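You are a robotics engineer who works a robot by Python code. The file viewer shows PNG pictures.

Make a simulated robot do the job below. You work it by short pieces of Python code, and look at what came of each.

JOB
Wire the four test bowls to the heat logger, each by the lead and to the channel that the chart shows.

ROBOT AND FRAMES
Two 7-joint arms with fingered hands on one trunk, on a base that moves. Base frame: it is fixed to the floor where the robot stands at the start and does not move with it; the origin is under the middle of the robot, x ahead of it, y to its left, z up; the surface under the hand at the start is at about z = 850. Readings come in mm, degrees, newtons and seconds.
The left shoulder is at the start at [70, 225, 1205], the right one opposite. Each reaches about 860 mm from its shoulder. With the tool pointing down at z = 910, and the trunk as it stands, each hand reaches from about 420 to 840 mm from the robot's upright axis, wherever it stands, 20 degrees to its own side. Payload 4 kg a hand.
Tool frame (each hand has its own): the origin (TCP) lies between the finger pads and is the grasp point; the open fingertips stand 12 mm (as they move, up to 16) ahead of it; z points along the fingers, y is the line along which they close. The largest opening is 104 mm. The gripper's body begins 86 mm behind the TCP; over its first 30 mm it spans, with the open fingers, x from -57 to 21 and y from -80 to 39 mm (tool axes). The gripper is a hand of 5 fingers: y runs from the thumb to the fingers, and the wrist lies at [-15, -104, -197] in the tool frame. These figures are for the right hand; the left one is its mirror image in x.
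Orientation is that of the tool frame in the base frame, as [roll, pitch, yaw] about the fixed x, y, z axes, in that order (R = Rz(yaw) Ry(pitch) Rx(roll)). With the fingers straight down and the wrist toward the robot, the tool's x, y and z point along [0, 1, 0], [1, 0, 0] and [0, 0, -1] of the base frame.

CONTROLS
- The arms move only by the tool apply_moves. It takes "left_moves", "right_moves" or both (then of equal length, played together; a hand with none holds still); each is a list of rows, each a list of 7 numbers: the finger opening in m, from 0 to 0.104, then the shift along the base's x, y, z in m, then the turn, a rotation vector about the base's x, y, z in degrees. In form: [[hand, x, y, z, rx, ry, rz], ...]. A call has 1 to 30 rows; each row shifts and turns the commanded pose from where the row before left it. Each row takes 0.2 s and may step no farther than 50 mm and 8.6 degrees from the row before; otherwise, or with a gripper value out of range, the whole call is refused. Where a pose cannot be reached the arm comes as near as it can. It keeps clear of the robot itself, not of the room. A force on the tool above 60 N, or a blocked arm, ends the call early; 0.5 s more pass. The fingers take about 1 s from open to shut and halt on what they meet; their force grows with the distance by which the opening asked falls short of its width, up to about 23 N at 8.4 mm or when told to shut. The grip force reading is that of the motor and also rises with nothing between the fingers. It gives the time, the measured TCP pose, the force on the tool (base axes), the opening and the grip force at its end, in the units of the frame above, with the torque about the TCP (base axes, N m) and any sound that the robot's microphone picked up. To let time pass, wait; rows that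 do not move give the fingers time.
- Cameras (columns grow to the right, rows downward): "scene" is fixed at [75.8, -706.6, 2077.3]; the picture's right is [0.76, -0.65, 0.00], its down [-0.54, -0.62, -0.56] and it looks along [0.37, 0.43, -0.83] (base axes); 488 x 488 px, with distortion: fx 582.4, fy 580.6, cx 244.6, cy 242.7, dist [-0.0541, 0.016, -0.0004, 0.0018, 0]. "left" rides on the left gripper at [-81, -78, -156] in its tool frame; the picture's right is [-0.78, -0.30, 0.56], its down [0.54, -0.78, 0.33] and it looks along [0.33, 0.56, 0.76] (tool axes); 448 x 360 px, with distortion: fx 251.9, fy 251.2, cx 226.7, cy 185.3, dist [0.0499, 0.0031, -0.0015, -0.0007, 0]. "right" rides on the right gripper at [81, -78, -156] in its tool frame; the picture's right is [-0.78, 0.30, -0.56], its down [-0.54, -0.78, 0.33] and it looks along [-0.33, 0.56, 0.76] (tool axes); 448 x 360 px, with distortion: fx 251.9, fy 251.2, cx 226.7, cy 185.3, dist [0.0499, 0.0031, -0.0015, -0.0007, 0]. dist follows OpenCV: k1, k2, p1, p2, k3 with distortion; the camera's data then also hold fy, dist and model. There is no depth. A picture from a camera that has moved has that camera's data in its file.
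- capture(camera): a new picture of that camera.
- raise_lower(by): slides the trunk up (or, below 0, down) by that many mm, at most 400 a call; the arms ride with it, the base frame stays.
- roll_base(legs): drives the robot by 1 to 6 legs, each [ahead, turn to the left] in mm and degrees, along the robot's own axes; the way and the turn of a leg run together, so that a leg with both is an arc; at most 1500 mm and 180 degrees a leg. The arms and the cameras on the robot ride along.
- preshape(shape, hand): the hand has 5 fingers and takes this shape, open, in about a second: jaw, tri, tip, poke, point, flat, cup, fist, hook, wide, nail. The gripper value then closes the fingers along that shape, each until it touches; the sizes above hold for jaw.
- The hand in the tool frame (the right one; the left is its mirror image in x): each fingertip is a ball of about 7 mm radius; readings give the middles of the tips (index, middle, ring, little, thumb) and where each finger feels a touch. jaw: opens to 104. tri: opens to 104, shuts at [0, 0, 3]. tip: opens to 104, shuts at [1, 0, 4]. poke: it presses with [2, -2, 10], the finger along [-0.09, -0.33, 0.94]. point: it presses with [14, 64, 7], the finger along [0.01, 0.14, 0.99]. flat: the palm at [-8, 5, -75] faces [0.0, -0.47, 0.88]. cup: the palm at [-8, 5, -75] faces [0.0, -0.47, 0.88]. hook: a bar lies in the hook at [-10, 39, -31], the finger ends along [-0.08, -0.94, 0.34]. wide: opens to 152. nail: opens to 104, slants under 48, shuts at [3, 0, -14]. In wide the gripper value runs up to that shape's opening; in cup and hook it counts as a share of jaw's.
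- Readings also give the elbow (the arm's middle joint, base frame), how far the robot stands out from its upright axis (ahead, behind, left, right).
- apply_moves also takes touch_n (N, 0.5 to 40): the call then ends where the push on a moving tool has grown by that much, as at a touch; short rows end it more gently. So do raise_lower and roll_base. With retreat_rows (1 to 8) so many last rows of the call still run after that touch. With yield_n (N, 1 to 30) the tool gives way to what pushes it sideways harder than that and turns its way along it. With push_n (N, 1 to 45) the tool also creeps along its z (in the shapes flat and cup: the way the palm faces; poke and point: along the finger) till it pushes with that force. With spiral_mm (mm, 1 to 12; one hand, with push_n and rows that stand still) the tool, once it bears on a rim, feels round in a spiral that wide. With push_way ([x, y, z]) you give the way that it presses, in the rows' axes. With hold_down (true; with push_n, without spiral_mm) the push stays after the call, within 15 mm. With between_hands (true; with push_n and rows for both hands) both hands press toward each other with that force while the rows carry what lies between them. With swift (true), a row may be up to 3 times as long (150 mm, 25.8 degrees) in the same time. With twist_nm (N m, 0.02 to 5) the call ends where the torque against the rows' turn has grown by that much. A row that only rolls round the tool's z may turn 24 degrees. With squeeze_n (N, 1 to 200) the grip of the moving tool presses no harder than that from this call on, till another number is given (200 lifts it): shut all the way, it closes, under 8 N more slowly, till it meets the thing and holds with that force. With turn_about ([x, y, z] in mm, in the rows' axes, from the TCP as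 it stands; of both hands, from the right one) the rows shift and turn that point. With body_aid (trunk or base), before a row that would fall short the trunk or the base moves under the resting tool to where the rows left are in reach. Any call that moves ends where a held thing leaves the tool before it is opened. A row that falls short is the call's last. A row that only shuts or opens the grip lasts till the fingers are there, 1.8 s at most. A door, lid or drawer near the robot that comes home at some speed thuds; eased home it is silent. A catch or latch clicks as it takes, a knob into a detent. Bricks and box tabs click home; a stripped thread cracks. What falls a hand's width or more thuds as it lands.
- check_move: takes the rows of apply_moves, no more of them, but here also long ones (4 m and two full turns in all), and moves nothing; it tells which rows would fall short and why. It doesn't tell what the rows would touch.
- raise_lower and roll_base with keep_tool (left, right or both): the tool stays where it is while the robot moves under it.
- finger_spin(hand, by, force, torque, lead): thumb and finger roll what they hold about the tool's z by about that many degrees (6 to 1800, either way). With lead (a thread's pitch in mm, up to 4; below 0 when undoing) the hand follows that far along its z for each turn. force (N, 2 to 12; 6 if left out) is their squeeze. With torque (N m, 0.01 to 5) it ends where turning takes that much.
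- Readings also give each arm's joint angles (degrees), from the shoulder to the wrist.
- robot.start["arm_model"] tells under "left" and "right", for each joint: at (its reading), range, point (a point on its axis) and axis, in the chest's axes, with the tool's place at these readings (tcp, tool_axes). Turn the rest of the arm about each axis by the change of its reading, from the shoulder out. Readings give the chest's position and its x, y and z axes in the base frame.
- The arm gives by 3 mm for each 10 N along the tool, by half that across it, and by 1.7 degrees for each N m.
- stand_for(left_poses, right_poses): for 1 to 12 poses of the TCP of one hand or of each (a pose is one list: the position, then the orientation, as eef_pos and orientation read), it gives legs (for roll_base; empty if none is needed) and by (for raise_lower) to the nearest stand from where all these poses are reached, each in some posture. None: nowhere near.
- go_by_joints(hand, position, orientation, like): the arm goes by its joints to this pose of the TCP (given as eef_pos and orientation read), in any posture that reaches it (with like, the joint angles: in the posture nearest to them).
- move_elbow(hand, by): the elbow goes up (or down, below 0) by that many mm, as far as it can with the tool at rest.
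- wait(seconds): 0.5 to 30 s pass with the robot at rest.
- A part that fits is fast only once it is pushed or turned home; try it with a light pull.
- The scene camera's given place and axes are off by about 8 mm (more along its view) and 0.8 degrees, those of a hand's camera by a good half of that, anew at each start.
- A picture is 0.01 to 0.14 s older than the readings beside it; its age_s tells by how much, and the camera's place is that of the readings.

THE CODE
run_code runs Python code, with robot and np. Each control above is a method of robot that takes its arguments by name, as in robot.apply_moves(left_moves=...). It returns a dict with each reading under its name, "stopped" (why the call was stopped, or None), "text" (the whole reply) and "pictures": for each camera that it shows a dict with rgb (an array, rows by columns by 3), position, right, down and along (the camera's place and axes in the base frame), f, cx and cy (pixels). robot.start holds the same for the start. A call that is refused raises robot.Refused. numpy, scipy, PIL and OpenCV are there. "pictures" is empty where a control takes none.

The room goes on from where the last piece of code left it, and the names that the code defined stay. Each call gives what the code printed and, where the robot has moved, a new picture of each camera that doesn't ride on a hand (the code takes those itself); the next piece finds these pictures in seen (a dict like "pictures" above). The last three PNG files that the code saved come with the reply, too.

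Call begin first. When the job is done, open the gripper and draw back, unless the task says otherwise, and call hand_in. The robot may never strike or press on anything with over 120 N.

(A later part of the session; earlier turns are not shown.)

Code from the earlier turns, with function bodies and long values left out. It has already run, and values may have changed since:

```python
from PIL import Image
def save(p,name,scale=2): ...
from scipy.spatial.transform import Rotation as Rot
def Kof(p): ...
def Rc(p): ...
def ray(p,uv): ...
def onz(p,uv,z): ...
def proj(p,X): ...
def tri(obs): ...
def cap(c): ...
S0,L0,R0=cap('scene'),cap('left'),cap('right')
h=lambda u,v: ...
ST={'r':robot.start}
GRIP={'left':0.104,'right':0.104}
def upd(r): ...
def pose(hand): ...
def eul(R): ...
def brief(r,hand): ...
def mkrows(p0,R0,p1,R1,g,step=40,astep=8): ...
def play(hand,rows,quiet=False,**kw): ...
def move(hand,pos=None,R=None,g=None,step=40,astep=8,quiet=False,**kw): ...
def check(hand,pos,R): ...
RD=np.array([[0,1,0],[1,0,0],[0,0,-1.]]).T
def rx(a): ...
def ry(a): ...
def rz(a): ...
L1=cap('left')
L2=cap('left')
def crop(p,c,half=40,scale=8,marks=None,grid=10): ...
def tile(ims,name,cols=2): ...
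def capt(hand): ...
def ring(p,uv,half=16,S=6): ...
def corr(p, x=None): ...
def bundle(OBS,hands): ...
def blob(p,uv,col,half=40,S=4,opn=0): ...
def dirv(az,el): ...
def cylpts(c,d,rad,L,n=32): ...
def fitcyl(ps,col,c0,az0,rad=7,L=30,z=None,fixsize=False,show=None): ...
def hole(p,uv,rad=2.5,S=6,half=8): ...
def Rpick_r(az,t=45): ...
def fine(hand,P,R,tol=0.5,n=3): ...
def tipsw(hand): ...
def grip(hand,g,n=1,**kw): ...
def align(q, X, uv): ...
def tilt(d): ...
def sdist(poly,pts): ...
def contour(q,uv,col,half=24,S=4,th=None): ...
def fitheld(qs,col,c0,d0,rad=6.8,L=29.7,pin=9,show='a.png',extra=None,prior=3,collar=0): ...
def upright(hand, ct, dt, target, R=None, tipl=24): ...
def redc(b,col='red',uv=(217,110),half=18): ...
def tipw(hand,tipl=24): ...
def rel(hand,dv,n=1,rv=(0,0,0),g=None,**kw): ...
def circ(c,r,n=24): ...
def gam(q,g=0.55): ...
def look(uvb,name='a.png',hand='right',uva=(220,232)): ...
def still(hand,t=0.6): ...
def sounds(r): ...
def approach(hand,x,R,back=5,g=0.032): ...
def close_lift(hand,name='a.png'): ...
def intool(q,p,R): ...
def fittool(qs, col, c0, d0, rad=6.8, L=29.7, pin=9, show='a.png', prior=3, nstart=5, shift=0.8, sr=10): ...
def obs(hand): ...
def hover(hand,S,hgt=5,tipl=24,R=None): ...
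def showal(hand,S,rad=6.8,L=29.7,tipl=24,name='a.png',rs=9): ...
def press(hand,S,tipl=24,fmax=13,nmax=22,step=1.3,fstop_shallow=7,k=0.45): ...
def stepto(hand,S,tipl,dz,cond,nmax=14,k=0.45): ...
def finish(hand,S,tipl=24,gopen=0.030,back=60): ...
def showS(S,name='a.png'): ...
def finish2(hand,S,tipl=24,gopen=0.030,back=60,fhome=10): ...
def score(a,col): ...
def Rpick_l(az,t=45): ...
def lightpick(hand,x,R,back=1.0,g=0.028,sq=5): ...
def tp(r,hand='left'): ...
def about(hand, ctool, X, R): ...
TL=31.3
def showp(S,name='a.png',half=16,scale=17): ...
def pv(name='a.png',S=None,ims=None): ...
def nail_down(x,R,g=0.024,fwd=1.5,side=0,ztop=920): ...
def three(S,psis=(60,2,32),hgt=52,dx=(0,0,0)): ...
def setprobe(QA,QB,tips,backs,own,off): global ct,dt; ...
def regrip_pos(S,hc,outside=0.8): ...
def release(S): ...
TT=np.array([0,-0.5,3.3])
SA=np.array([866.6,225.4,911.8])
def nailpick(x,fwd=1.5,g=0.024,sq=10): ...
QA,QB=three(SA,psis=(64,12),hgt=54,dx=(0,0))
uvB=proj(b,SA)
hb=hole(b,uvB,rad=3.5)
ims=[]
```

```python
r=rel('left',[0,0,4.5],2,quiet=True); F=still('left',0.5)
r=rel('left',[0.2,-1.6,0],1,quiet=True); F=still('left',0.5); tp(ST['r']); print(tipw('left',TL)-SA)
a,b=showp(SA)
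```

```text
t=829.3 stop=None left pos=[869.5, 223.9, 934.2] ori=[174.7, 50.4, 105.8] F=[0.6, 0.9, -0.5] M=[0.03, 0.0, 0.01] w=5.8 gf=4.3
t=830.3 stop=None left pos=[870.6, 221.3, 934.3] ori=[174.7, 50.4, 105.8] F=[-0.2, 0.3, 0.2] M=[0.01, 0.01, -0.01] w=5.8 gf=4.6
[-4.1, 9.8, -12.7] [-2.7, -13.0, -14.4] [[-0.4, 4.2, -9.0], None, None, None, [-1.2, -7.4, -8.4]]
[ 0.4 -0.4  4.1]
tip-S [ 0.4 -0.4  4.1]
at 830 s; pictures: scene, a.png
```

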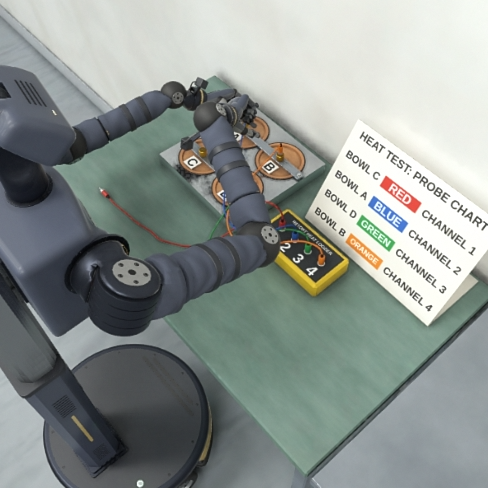

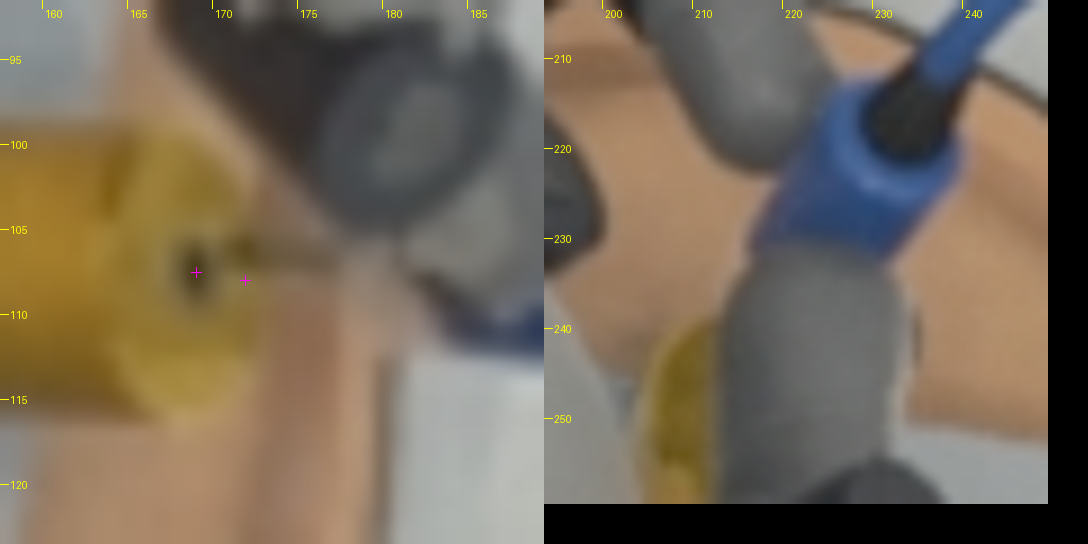

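```python
p,R=pose('left'); lat=dirv(290,0)
tip_true=tipw('left',TL)-2.3*lat+[0,0,-1.3]
back=onz(a,(233,218.6),tip_true[2]+41.5)
print('tip',tip_true-SA,'back',back-SA)
d_now=tip_true-back; d_now/=np.linalg.norm(d_now); print(tilt(d_now))
dt=R.T@d_now; ct=R.T@(tip_true-p)-dt*TL
P,Rn=upright('left',ct,dt,SA+[-0.3,0,2.5],tipl=TL); print(P-p,eul(Rn))
```

```text
tip [-0.3  1.8  2.8] back [-1.4 -2.5 44.3]
[1.5 5.9]
[0.6 0.2 0.1] [-179.9   55.5  110.1]
at 830 s; pictures: none, as the robot has not moved
```

```python
Rm=Rot.from_rotvec(0.8*Rot.from_matrix(Rn@R.T).as_rotvec()).as_matrix()@R
P=SA+[-0.3,0,2.6]-Rm@(ct+dt*TL)
r=move('left',P,Rm,step=3,astep=1.7); upd(robot.wait(seconds=0.5)); tp(ST['r'])
a,b=showp(SA)
```

```text
t=831.5 stop=None left pos=[869.5, 220.8, 933.5] ori=[179.5, 54.6, 109.5] F=[0.3, 0.6, 0.2] M=[0.01, -0.03, 0.01] w=5.8 gf=4.1
[-4.1, 9.8, -12.7] [-2.7, -13.0, -14.4] [[-1.2, 3.7, -7.9], None, None, None, [-0.1, -7.2, -9.2]]
tip-S [-1.8 -0.3  2.1]
at 832 s; pictures: scene, a.png
```

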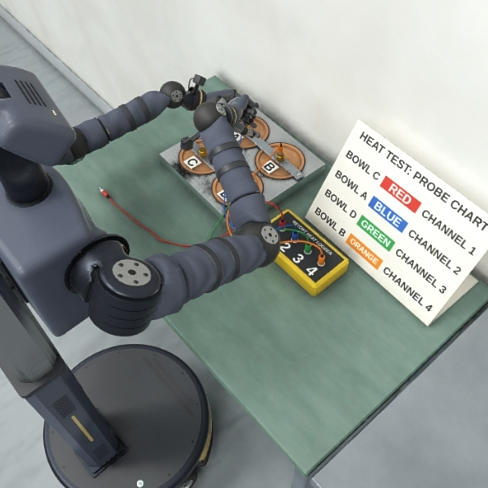

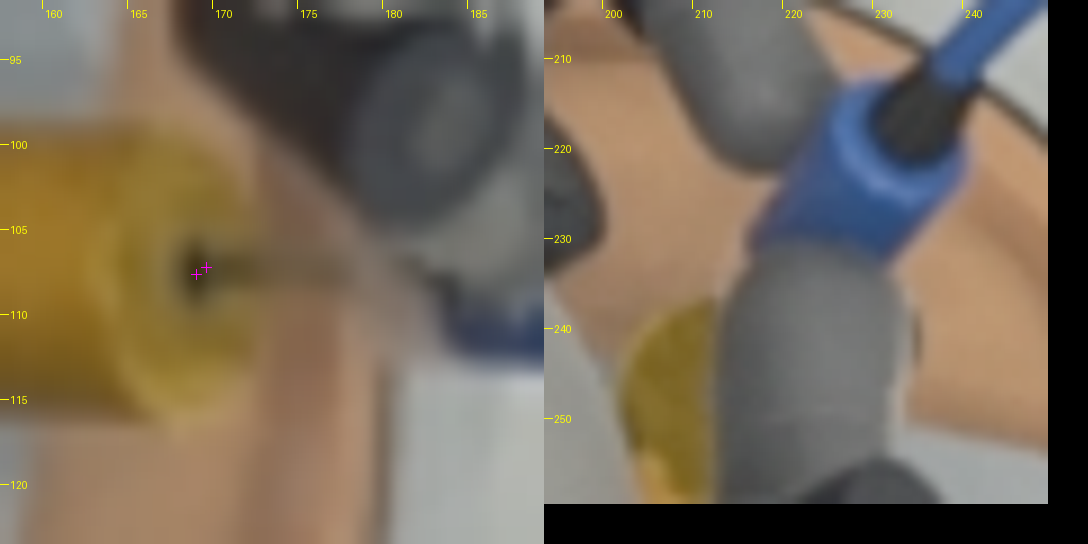

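```python
r=rel('left',[0.5,-0.5,-2.6],2,quiet=True); F=still('left',0.5); print(tipw('left',TL)-SA)
for i in range(3):
    if F[2]>2.8: break
    r=rel('left',[0,0.2,-1.2],1,quiet=True); F=still('left',0.5); print(tipw('left',TL)-SA)
tp(ST['r']); a,b=showp(SA)
```

```text
t=833.4 stop=None left pos=[870.0, 220.2, 931.5] ori=[179.6, 54.5, 109.6] F=[-0.4, -0.3, 1.0] M=[0.02, 0.02, -0.03] w=6.7 gf=3.8
[-1.5 -1.  -0.3]
t=834.8 stop=None left pos=[870.7, 219.7, 929.5] ori=[179.7, 54.5, 109.7] F=[0.6, 0.3, 0.0] M=[0.03, -0.01, 0.0] w=0.0 gf=1.7
[-0.8 -1.5 -2.3]
t=835.5 stop=stopped in row 1 (left hand): the held thing left the tool; the commanded pose is now the measured one left pos=[871.0, 219.8, 929.3] ori=[179.7, 54.5, 109.7] F=[-0.2, -0.6, -0.5] M=[-0.01, 0.0, 0.01] w=0.0 gf=9.9
t=836.0 stop=None left pos=[871.0, 219.8, 929.3] ori=[179.7, 54.5, 109.7] F=[-0.5, -0.4, -0.6] M=[0.01, -0.02, -0.02] w=0.0 gf=10.2
[-0.5 -1.4 -2.5]
t=837.1 stop=None left pos=[871.8, 221.1, 928.4] ori=[179.7, 54.5, 109.7] F=[0.6, -0.4, -0.8] M=[-0.02, 0.03, -0.01] w=0.0 gf=10.1
[ 0.3 -0.1 -3.4]
[-3.8, 2.7, -13.8] [-2.3, -6.6, -14.8] None
tip-S [ 0.3 -0.1 -3.4]
at 837 s; pictures: scene, a.png
```

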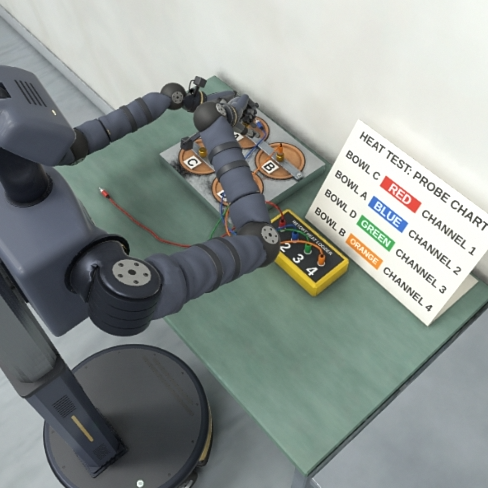

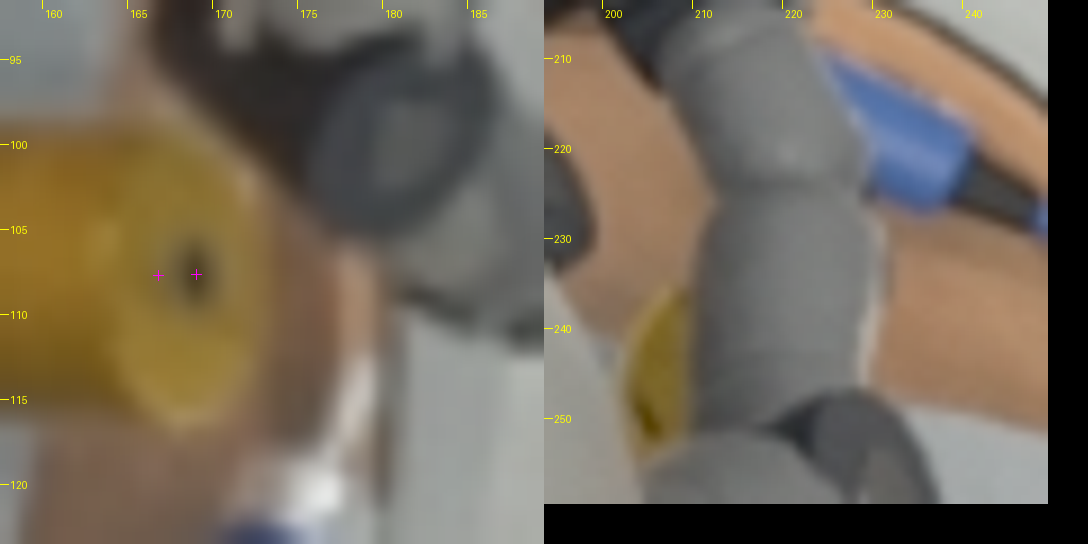

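```python
r=upd(robot.wait(seconds=0.5)); print(sounds(r))
rel('left',[-5,15,40],4,g=0.03,quiet=True)
move('left',[840,295,990],rz(20)@rx(-35)@RD,g=0.03)
upd(robot.wait(seconds=1)); V=[capt('left'),capt('right')]
move('left',[860,320,985],rz(-5)@ry(-10)@rx(-10)@RD); upd(robot.wait(seconds=1)); V.append(capt('left'))
tile([crop(gam(corr(q),.8),proj(corr(q),[885,210,900]),55,5) for q in V],'a.png',3)
tile([Image.fromarray(q['rgb']) for q in V],'b.png',3)
```

```text
[]
t=839.8 stop=None left pos=[840.7, 292.0, 986.4] ori=[-179.9, 35.0, 110.1] F=[-0.5, -1.1, -0.6] M=[0.0, 0.0, -0.01] w=29.5 gf=0.1
t=842.4 stop=None left pos=[859.5, 321.3, 987.7] ori=[170.1, 9.7, 82.7] F=[1.1, 0.0, 0.3] M=[0.03, 0.03, 0.02] w=29.5 gf=0.1
at 843 s; pictures: scene, a.png, b.png
```

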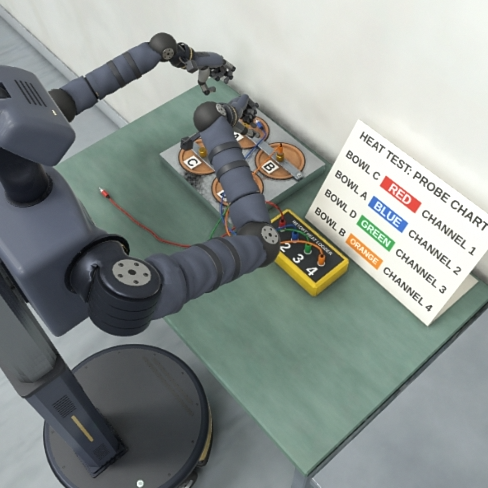

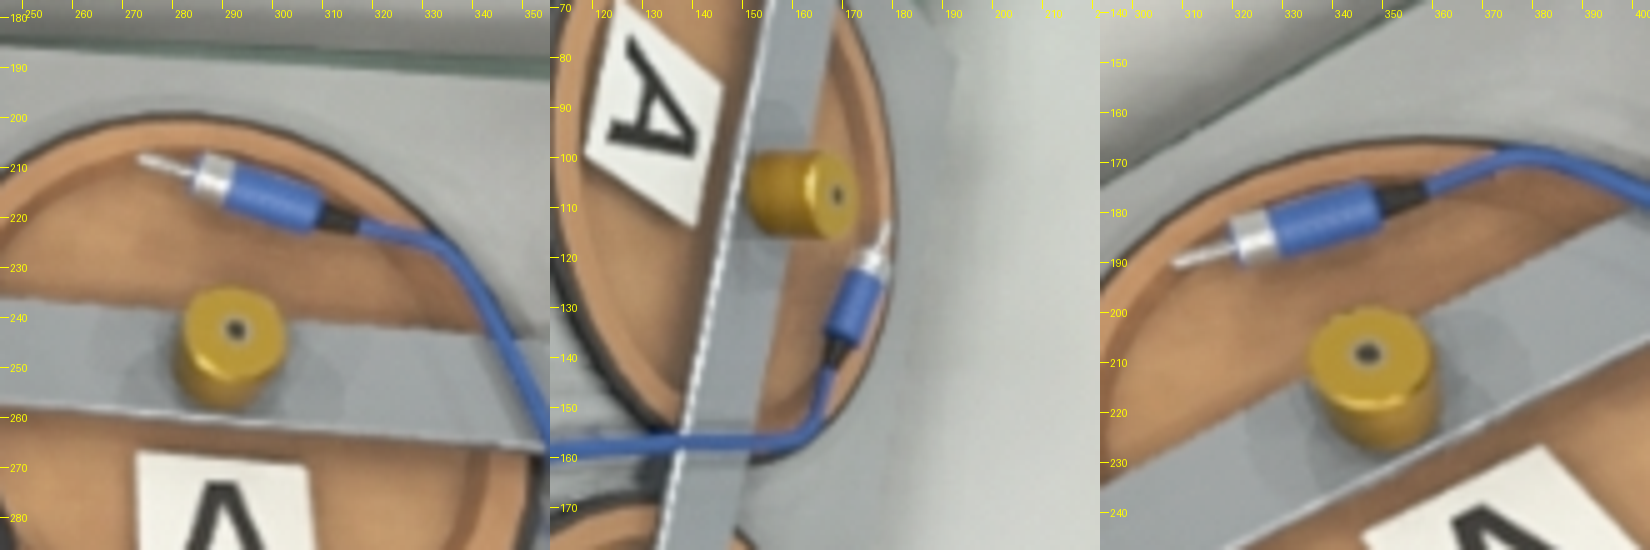

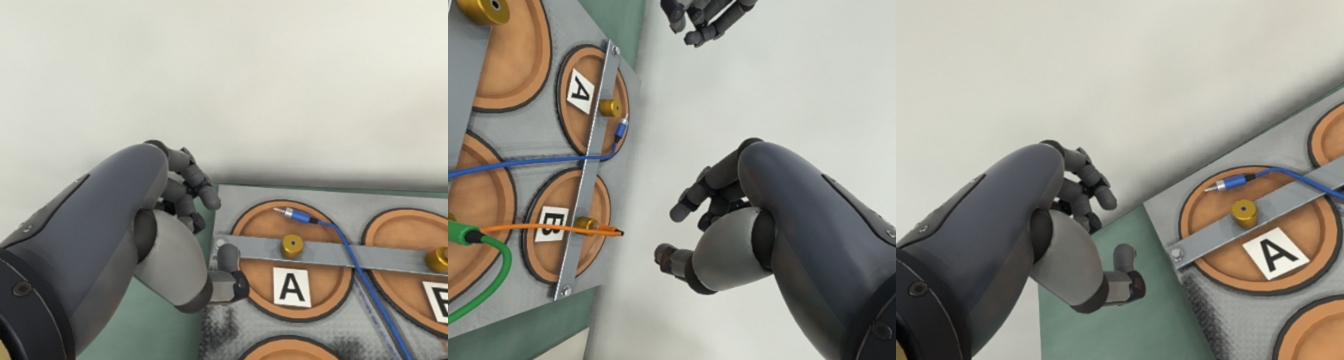

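```python
Q=[align(corr(q),SA,uv) for q,uv in zip(V,[(292.5,242.5),(169,107.6),(347,208)])]
Xt=tri(list(zip(Q,[(273,208),(179,112.5),(308,190)]))); Xc=tri(list(zip(Q,[(300,216),(172,129.5),(338.5,181.3)]))); Xr=tri(list(zip(Q,[(317,221.7),(167,142),(358.5,175)])))
for z in (Xt,Xc,Xr): print(z)
dP=Xt[0]-Xr[0]; dP/=np.linalg.norm(dP); azP=np.degrees(np.arctan2(dP[1],dP[0])); elP=np.degrees(np.arcsin(dP[2])); print(azP,elP)
# stand's corners from the early left pictures
print('front left top',tri([(corr(L0),h(453,413)),(corr(L2),h(474,291))]),'bottom',tri([(corr(L0),h(468,421)),(corr(L2),h(498,312))]))
print('rear left top',tri([(corr(L0),h(388,214)),(corr(L1),h(316,110)),(corr(L2),h(376,53))]))
move('right',[700,-60,1100],rz(55)@rx(-35)@RD,step=30,quiet=True)
move('right',[640,-170,1100],rz(50)@rx(-30)@RD,step=30,quiet=True)
r=upd(robot.preshape(shape='tip',hand='left')); GRIP['left']=0.026; grip('left',0.026,4,quiet=True)
Rv=Rpick_l(azP,0)@Rot.from_euler('x',0,degrees=True).as_matrix()
print(check('left',Xc[0]+[0,0,6],Rv)[:300])
```

```text
(array([919.2, 240.9, 893.3]), [array([0. , 0.2]), array([0.2, 0.4]), array([-0.2,  0.4])])
(array([907.9, 209.7, 894.8]), [array([-0.4,  0.8]), array([0.6, 0.8]), array([-0.4,  0.3])])
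(array([902.6, 189.7, 893.6]), [array([-0.2,  0.3]), array([0.5, 0.6]), array([-0.1,  0.5])])
72.08151392306885 -0.3116114434819202
front left top (array([628.3, 318.3, 885.1]), [array([0.8, 0.1]), array([-1.2, -0.2])]) bottom (array([627.5, 318.4, 855.6]), [array([1.2, 0.3]), array([-1.9, -0.5])])
rear left top (array([928.6, 305. , 896.7]), [array([ 0.5, -0.4]), array([-0.6,  0.7]), array([-0. , -0.2])])
every row is in reach
left fingertips at the last pose, as now bent (base frame): [[926.0, 203.0, 898.0], [906.0, 219.0, 948.0], [908.0, 236.0, 956.0], [911.0, 246.0, 962.0], [887.0, 216.0, 898.0]]
at 851 s; pictures: scene
```

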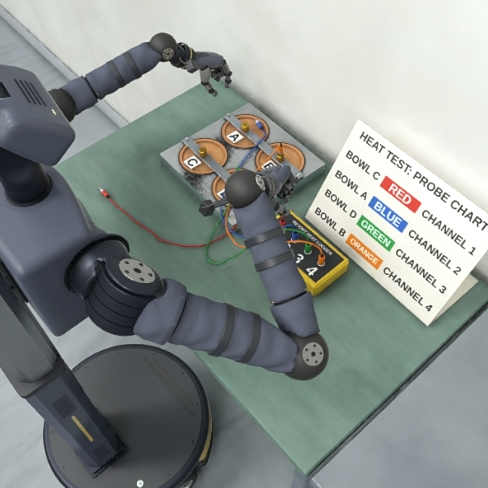

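```python
Pg=Xc[0]+1.0*dP-Rv@TT
move('left',Pg+[0,0,70],Rv,step=25,astep=6,quiet=True)
move('left',Pg+[0,0,25],Rv,step=15,quiet=True)
r=move('left',Pg+[0,0,11],Rv,step=4,touch_n=2.5)
if not r['stopped']: r=move('left',Pg+[0,0,-2],Rv,step=1.3,touch_n=2.2)
tp(r); w=tipsw('left')[[0,4]]; print(w,w.mean(0)-(Xc[0]+dP))
a=corr(capt('left')); tile([crop(gam(a,.7),(232,232),40,7,marks=proj(a,[w[0],w[1],w.mean(0)]))],'a.png')
```

```text
t=855.1 stop=None left pos=[906.2, 209.9, 908.2] ori=[179.9, -0.3, 72.1] F=[1.9, 0.5, -0.1] M=[0.0, -0.02, 0.01] w=28.7 gf=0.0
t=857.0 stop=stopped in row 7 (left hand): the force on the tool changed by as much as was asked; the commanded pose now lies on the row's line, as far along as the tool got left pos=[908.5, 210.3, 904.2] ori=[-179.9, 0.1, 71.9] F=[1.1, -1.2, 0.4] M=[0.02, 0.02, -0.01] w=26.2 gf=0.2
[0.1, 20.1, 3.1] [-0.1, -19.4, 3.0] [None, None, None, None, [-0.2, -34.0, -10.0]]
[[927.6 204.1 901.1]
 [890.  216.2 901.2]] [ 0.6 -0.5  6.3]
at 857 s; pictures: scene, a.png
```

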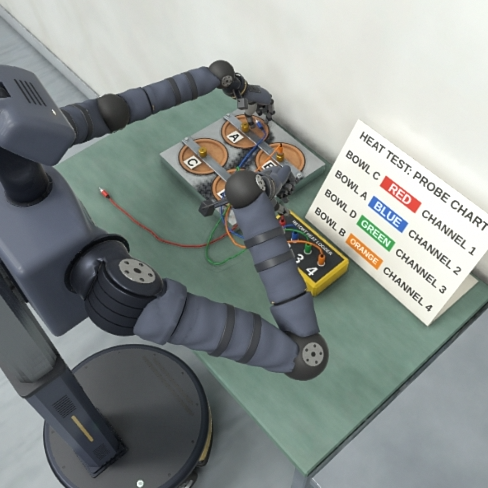

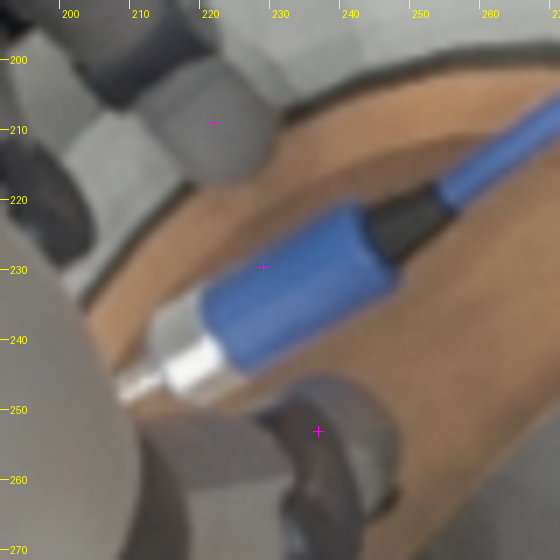

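```python
rel('left',2.5*Rv[:,1]+[0,0,1],1,g=0.020,quiet=True); grip('left',0.020,2,quiet=True)
r=rel('left',[0,0,-8],6,touch_n=2.2); tp(r); w=tipsw('left')[[0,4]]; print(w,w.mean(0)-(Xc[0]+dP))
ims=[crop(gam(capt('left'),.7),(232,232),35,6)]
if w[:,2].mean()<899.5:
    r=grip('left',0.0,3,squeeze_n=5); tp(r); ims.append(crop(gam(capt('left'),.7),(232,232),35,6))
    r=rel('left',[0,0,12],3); tp(r); ims.append(crop(gam(capt('left'),.7),(232,232),35,6))
tile(ims,'a.png',3)
```

```text
t=859.7 stop=stopped in row 5 (left hand): the force on the tool changed by as much as was asked; the commanded pose now lies on the row's line, as far along as the tool got left pos=[911.8, 207.9, 901.9] ori=[-180.0, 0.1, 71.9] F=[0.6, -0.3, 1.6] M=[0.03, -0.01, 0.0] w=20.6 gf=0.2
[0.2, 17.0, 4.0] [-0.3, -17.8, 1.8] [[-3.4, 18.8, 12.6], None, None, None, None]
[[928.  202.8 897.9]
 [894.8 213.1 900.1]] [ 3.2 -2.7  4.2]
t=861.4 stop=None left pos=[911.9, 207.7, 902.2] ori=[-180.0, 0.1, 71.9] F=[-0.1, 1.0, 0.8] M=[-0.01, -0.04, 0.01] w=5.1 gf=5.2
[-1.2, 9.1, 5.3] [-0.8, -11.7, 3.0] [[-0.7, 4.1, 5.8], None, None, None, [0.0, -6.7, 4.0]]
t=862.5 stop=None left pos=[911.6, 209.3, 914.1] ori=[-180.0, 0.1, 71.9] F=[-0.2, -0.5, -1.3] M=[-0.01, 0.01, -0.01] w=5.1 gf=5.3
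[-1.2, 9.1, 5.3] [-0.8, -11.7, 3.0] [[-1.0, 5.2, 5.6], None, None, None, [0.5, -6.3, 3.8]]
at 862 s; pictures: scene, a.png
```

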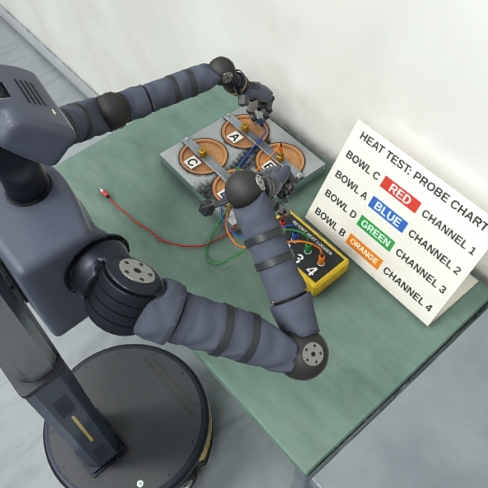

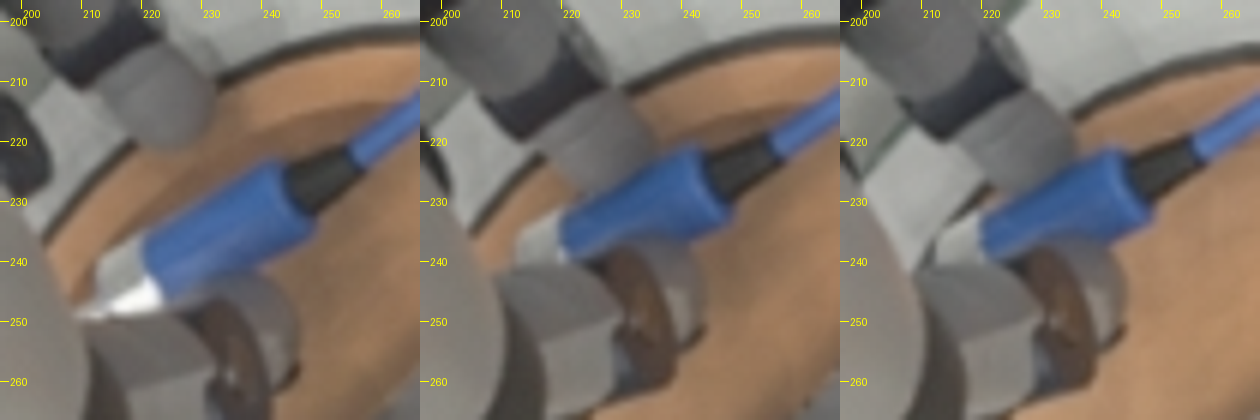

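```python
a=capt('left'); save(gam(a,.8),'a.png',2)
s=cap('scene'); save(s,'b.png',2)
b=capt('right'); save(gam(b,.8),'c.png',2)
print(pose('left'), ST['r']['left_gripper_width'], ST['r']['left_grasp_force'])
```

```text
(array([911.6, 209.3, 914.1]), array([[ 0.3,  1. , -0. ],
       [ 1. , -0.3, -0. ],
       [-0. , -0. , -1. ]])) 5.1 5.3
at 862 s; pictures: a.png, b.png, c.png
```

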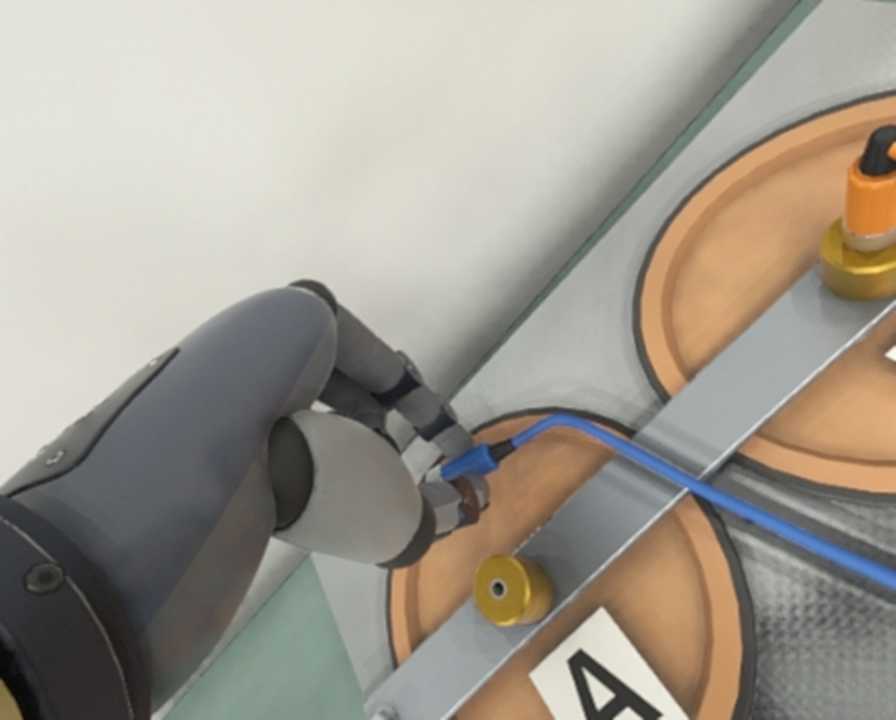

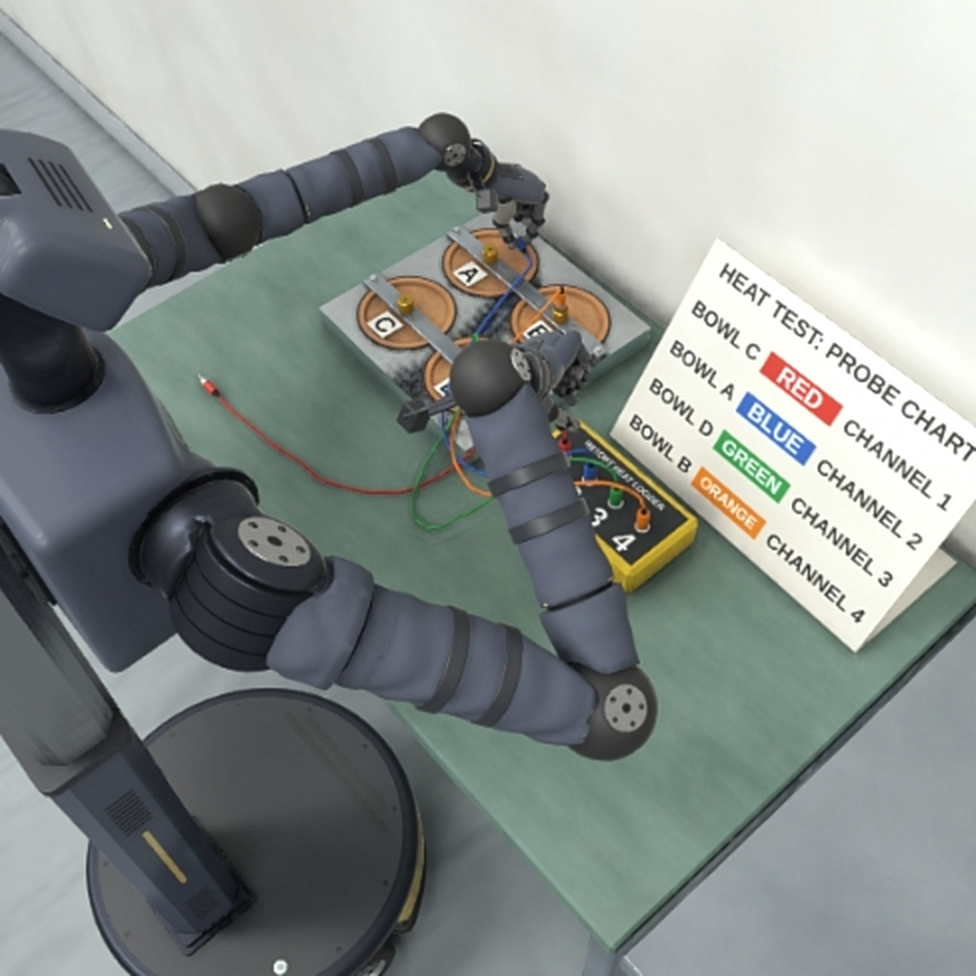

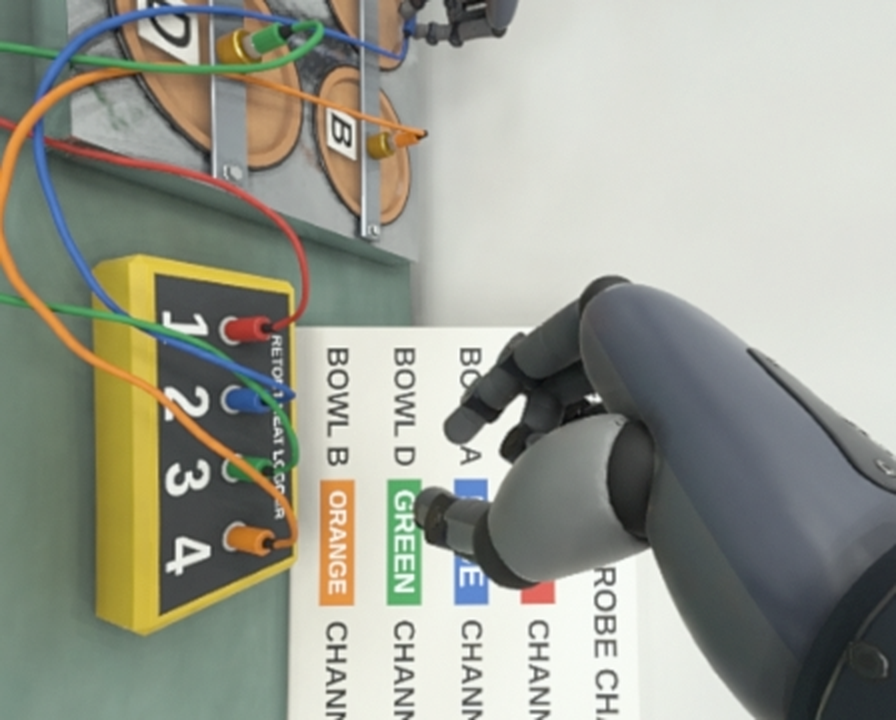

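```python
ims=[]
r=rel('left',[-3,0,32],5); tp(r); ims.append(crop(gam(capt('left'),.7),(240,235),70,3))
if not r['stopped']:
    p,R=pose('left')
    print(check('left',[800,330,946],Rpick_l(78,0))[:100])
    r=move('left',[860,270,950],Rpick_l(75,0),step=8,astep=3); tp(r); ims.append(crop(gam(capt('left'),.7),(240,235),70,3))
tile(ims,'a.png'); save(gam(capt('left'),.8),'b.png',2)
```

```text
t=864.1 stop=None left pos=[909.0, 209.7, 944.4] ori=[-180.0, 0.1, 71.9] F=[-0.3, -0.8, 0.0] M=[0.01, 0.02, -0.02] w=5.1 gf=5.1
[-1.2, 9.1, 5.3] [-0.8, -11.7, 3.0] [[-1.1, 4.7, 6.3], None, None, None, [0.5, -6.1, 4.0]]
every row is in reach
left fingertips at the last pose, as now bent (base frame): [[807.0, 328.0, 94
t=866.5 stop=None left pos=[859.3, 270.8, 951.0] ori=[-179.9, -0.1, 75.2] F=[0.1, 0.8, -1.1] M=[0.01, -0.02, -0.01] w=5.1 gf=5.0
[-1.2, 9.1, 5.3] [-0.8, -11.7, 3.0] [[-1.4, 4.4, 6.5], None, None, None, [0.4, -6.3, 4.6]]
at 867 s; pictures: scene, a.png, b.png
```

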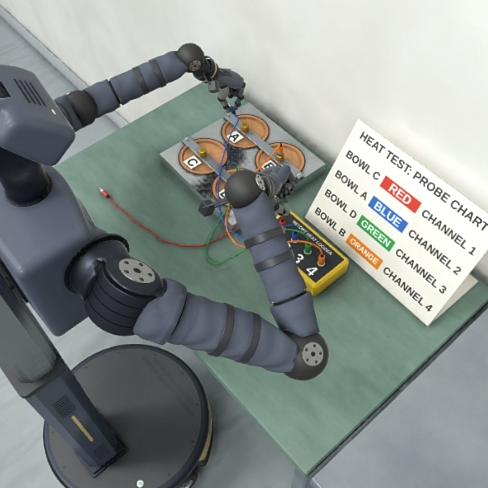

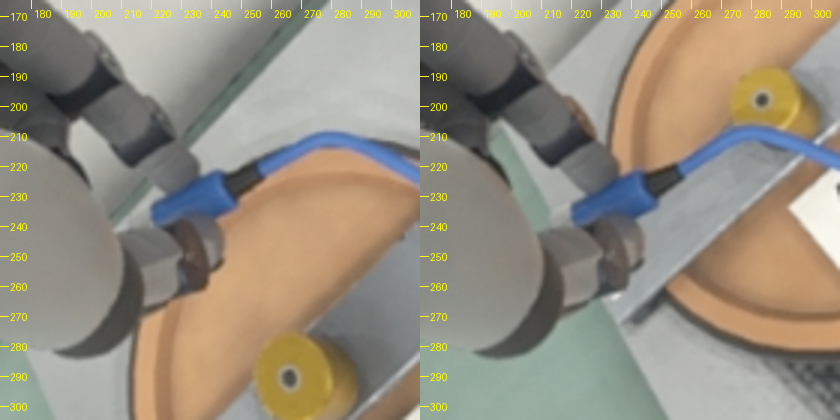

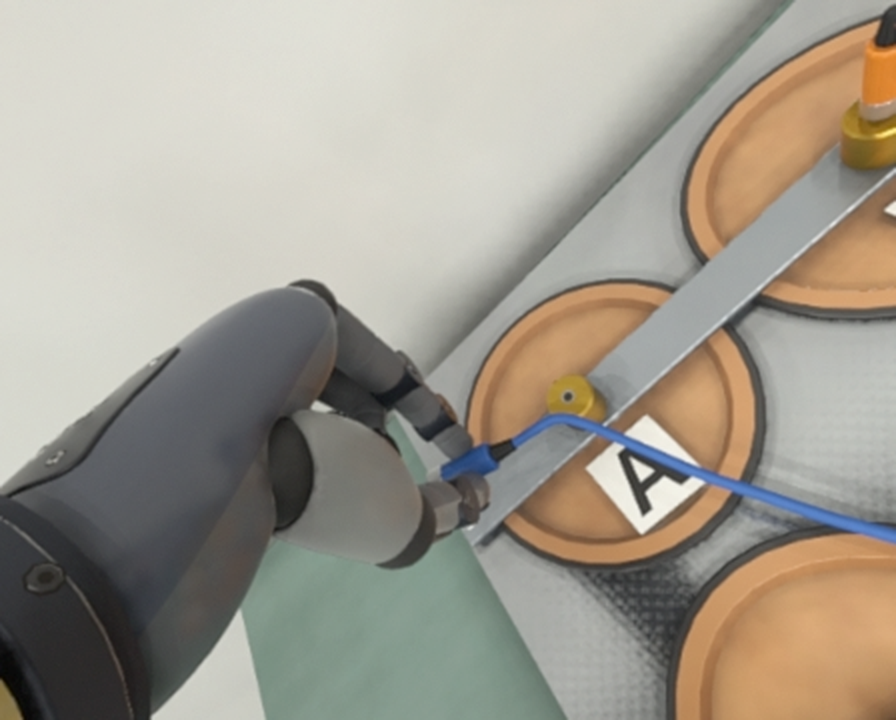

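```python
print(ST['r']['left_fingertips'])
r=move('left',[800,335,935],Rpick_l(90,0),step=8,astep=3); tp(r)
a=corr(capt('left')); save(gam(a,.8),'b.png',2)
for t in (-15,-25,-35): print(t,check('left',[800,338,872],Rpick_l(90,t))[:400])
```

```text
[[-1.2, 9.1, 5.3], [8.3, -2.0, -56.0], [25.2, -5.3, -64.6], [35.5, -5.7, -69.1], [-0.8, -11.7, 3.0]]
t=869.4 stop=None left pos=[800.9, 333.1, 935.5] ori=[-180.0, 0.4, 89.6] F=[-1.1, 0.3, -0.2] M=[0.01, 0.0, 0.03] w=5.1 gf=5.1
[-1.2, 9.1, 5.3] [-0.8, -11.7, 3.0] [[-0.8, 4.9, 5.8], None, None, None, [0.4, -6.1, 4.9]]
-15 every row is in reach
left fingertips at the last pose, as now bent (base frame): [[808.0, 337.0, 868.0], [797.0, 362.0, 925.0], [794.0, 379.0, 928.0], [793.0, 391.0, 930.0], [787.0, 338.0, 870.0]]
-25 every row is in reach
left fingertips at the last pose, as now bent (base frame): [[808.0, 336.0, 868.0], [797.0, 371.0, 921.0], [794.0, 388.0, 920.0], [793.0, 400.0, 920.0], [787.0, 338.0, 870.0]]
-35 every row is in reach
left fingertips at the last pose, as now bent (base frame): [[808.0, 335.0, 869.0], [797.0, 379.0, 914.0], [794.0, 396.0, 911.0], [793.0, 408.0, 909.0], [787.0, 337.0, 870.0]]
at 869 s; pictures: scene, b.png
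```

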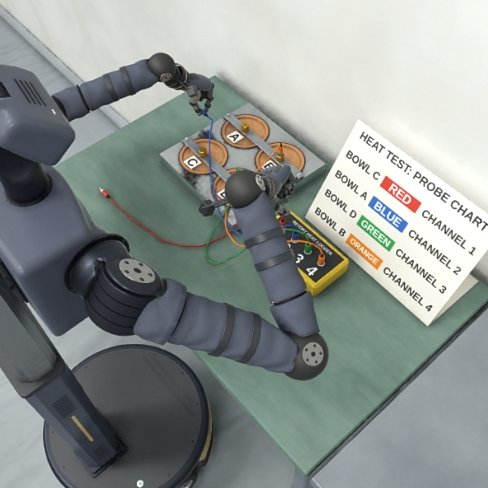

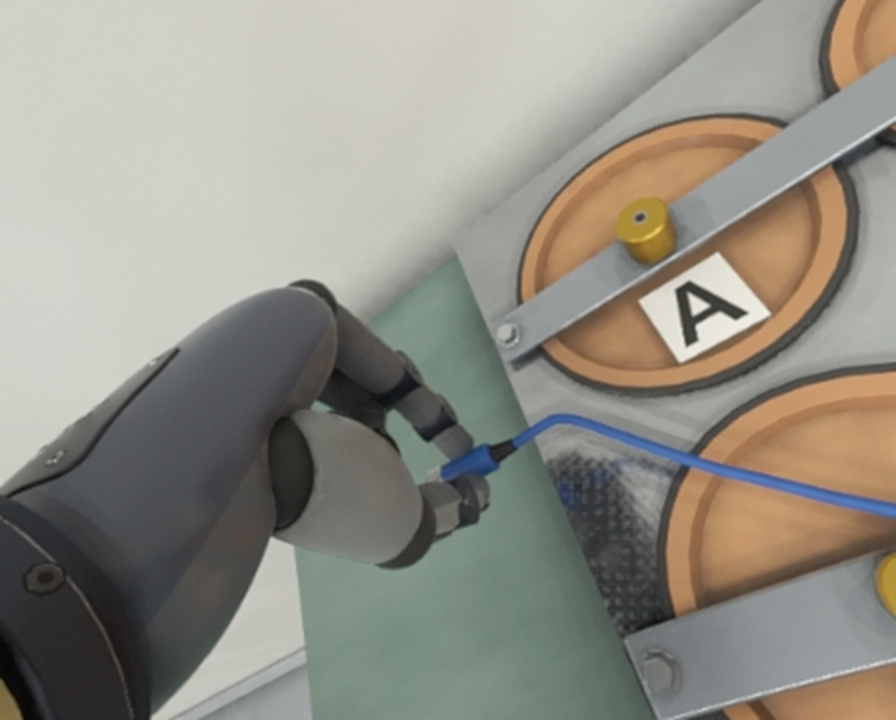

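```python
E=[onz(a,uv,885) for uv in [(227.5,127.5),(256,183),(280,243),(311,318)]]; print(np.round(E,1))
ey=np.interp(795,[e[0] for e in E[::-1]],[e[1] for e in E[::-1]]); print(ey)
print('back face',np.round(intool(a,*pose('left'))['position'],1), onz(intool(a,*pose('left')),(246,228.5),5.3))
R=Rpick_l(92,-35); cb=np.array([0,-0.7,5.3])
r=move('left',about('left',cb,[795,ey+26,900],R),R,step=6,astep=4); tp(r)
ims=[crop(gam(capt('left'),.7),(250,225),70,3)]
r=move('left',about('left',cb,[795,ey+26,876],R),R,step=4,touch_n=2.5); tp(r)
ims.append(crop(gam(capt('left'),.7),(250,225),70,3)); tile(ims,'a.png'); save(gam(capt('left'),.8),'b.png',2)
```

```text
[[946.  312.8 885. ]
 [855.1 309.9 885. ]
 [788.6 313.4 885. ]
 [728.7 316.  885. ]]
313.0420213143645
back face [ -84.3  -83.1 -161.9] [-13.2  -5.    5.3]
t=871.7 stop=None left pos=[794.0, 343.7, 906.1] ori=[-179.7, 34.8, 92.8] F=[-0.4, 0.5, -0.4] M=[0.01, 0.0, 0.03] w=5.1 gf=5.0
[-1.2, 9.1, 5.3] [-0.8, -11.7, 3.0] [[-1.0, 3.8, 5.8], None, None, None, [-0.2, -7.2, 4.6]]
t=873.7 stop=None left pos=[796.6, 341.3, 877.9] ori=[179.8, 34.9, 91.5] F=[0.1, 0.1, -1.0] M=[0.03, 0.01, 0.01] w=5.1 gf=4.9
[-1.2, 9.1, 5.3] [-0.8, -11.7, 3.0] [[-1.2, 3.9, 6.6], None, None, None, [0.5, -6.6, 4.7]]
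at 874 s; pictures: scene, a.png, b.png
```

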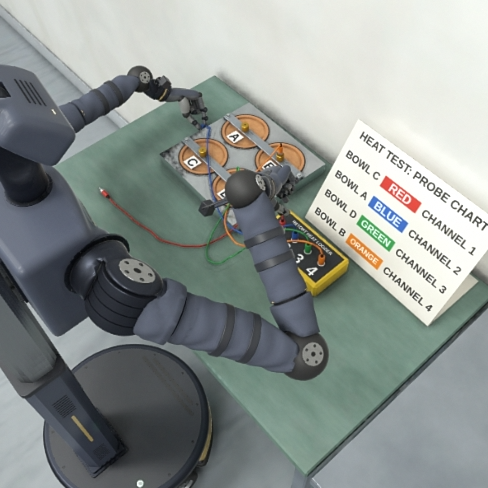

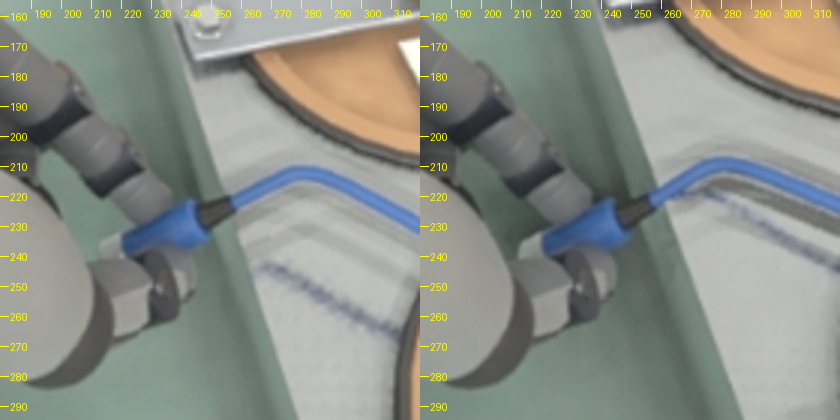

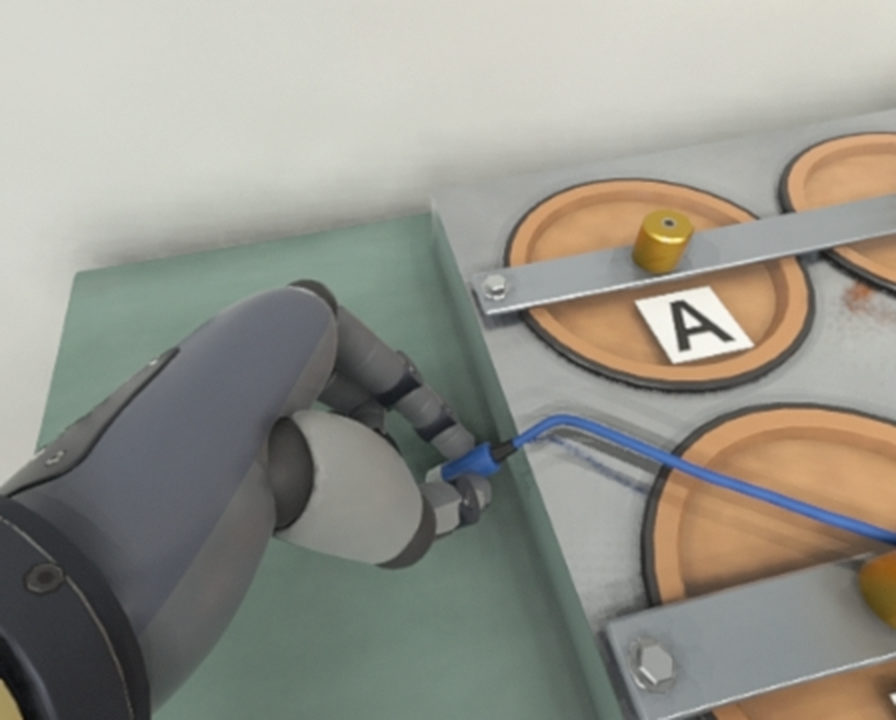

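```python
ims=[]
r=rel('left',[0,0,-6],4,touch_n=1.8); tp(r); still('left',0.5)
ims.append(crop(gam(capt('left'),.7),(245,228),45,5))
r=grip('left',0.012,2); print(sounds(r)); ims.append(crop(gam(capt('left'),.7),(245,228),45,5))
r=grip('left',0.03,3); print(sounds(r)); tp(r); ims.append(crop(gam(capt('left'),.7),(245,228),45,5))
tile(ims,'a.png',3)
```

```text
t=875.1 stop=None left pos=[795.1, 341.2, 873.7] ori=[179.7, 35.0, 91.5] F=[0.0, -0.9, 1.4] M=[-0.02, 0.0, 0.02] w=5.1 gf=5.2
[-1.3, 9.3, 3.7] [-0.8, -11.7, 3.0] [[-0.7, 4.2, 5.9], None, None, None, [-0.3, -6.6, 4.3]]
t=875.6 stop=None left pos=[795.0, 341.2, 873.6] ori=[179.7, 35.0, 91.5] F=[0.4, -0.6, 1.4] M=[0.03, -0.01, -0.02] w=5.1 gf=4.5
t=877.1 stop=None left pos=[795.6, 340.9, 873.3] ori=[179.7, 34.8, 91.4] F=[0.4, -0.2, 0.2] M=[0.0, 0.02, -0.01] w=10.3 gf=0.1
[]
t=878.2 stop=None left pos=[795.7, 340.8, 873.3] ori=[179.7, 34.8, 91.4] F=[0.1, -0.4, -0.3] M=[0.0, 0.02, 0.02] w=31.8 gf=0.1
[]
[-0.2, 22.1, 3.8] [-0.1, -22.9, 2.8] None
at 878 s; pictures: scene, a.png
```

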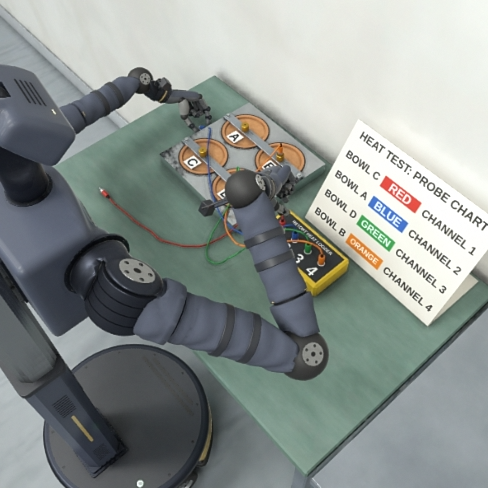

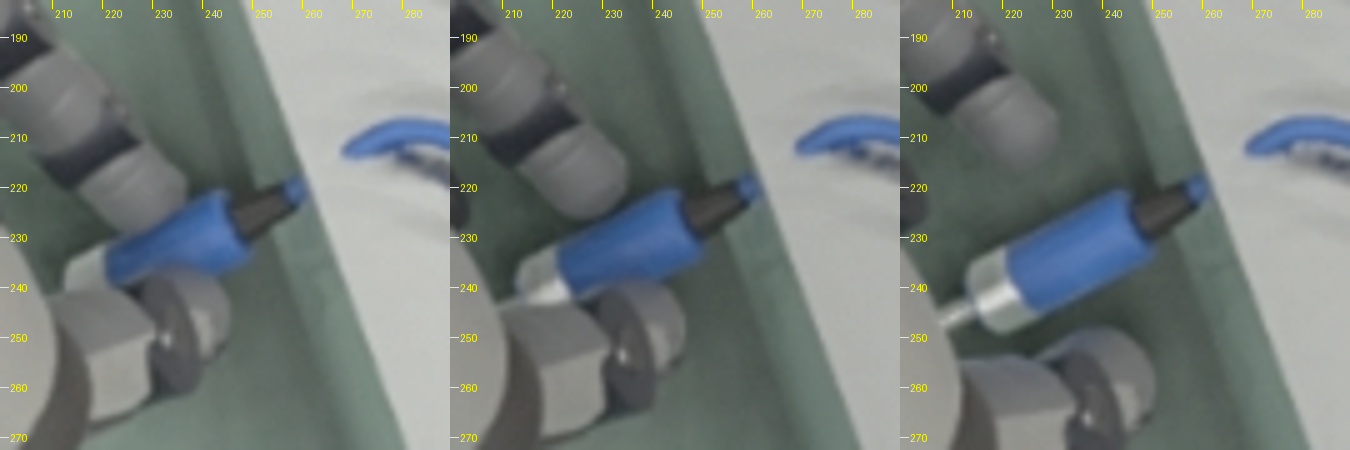

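```python
p,R=pose('left'); cB=p+R@np.array([-2.6,-1,6.0]); print(cB)
V=[capt('left')]
r=rel('left',-R[:,2]*30,4,quiet=True); upd(robot.wait(seconds=0.5)); V.append(capt('left'))
for az,t,off in [(92,10,[0,0,35]),(65,0,[0,5,35]),(120,-10,[0,10,35]),(92,-50,[0,35,22])]:
    Rn=Rpick_l(az,t); P=cB+off; tx=check('left',P,Rn)
    if not tx.startswith('every'): print(az,t,tx[:200]); continue
    r=move('left',P,Rn,step=12,astep=6,quiet=True); upd(robot.wait(seconds=0.5)); V.append(capt('left'))
tile([crop(gam(corr(v),.7),proj(corr(v),cB+dirv(92,-35)*6),32,7,marks=proj(corr(v),[cB,cB+dirv(92,-35)*31.3,cB-dirv(92,-35)*10.6])) for v in V],'a.png',3)
```

```text
[794.9 335.2 869.9]
at 890 s; pictures: scene, a.png
```

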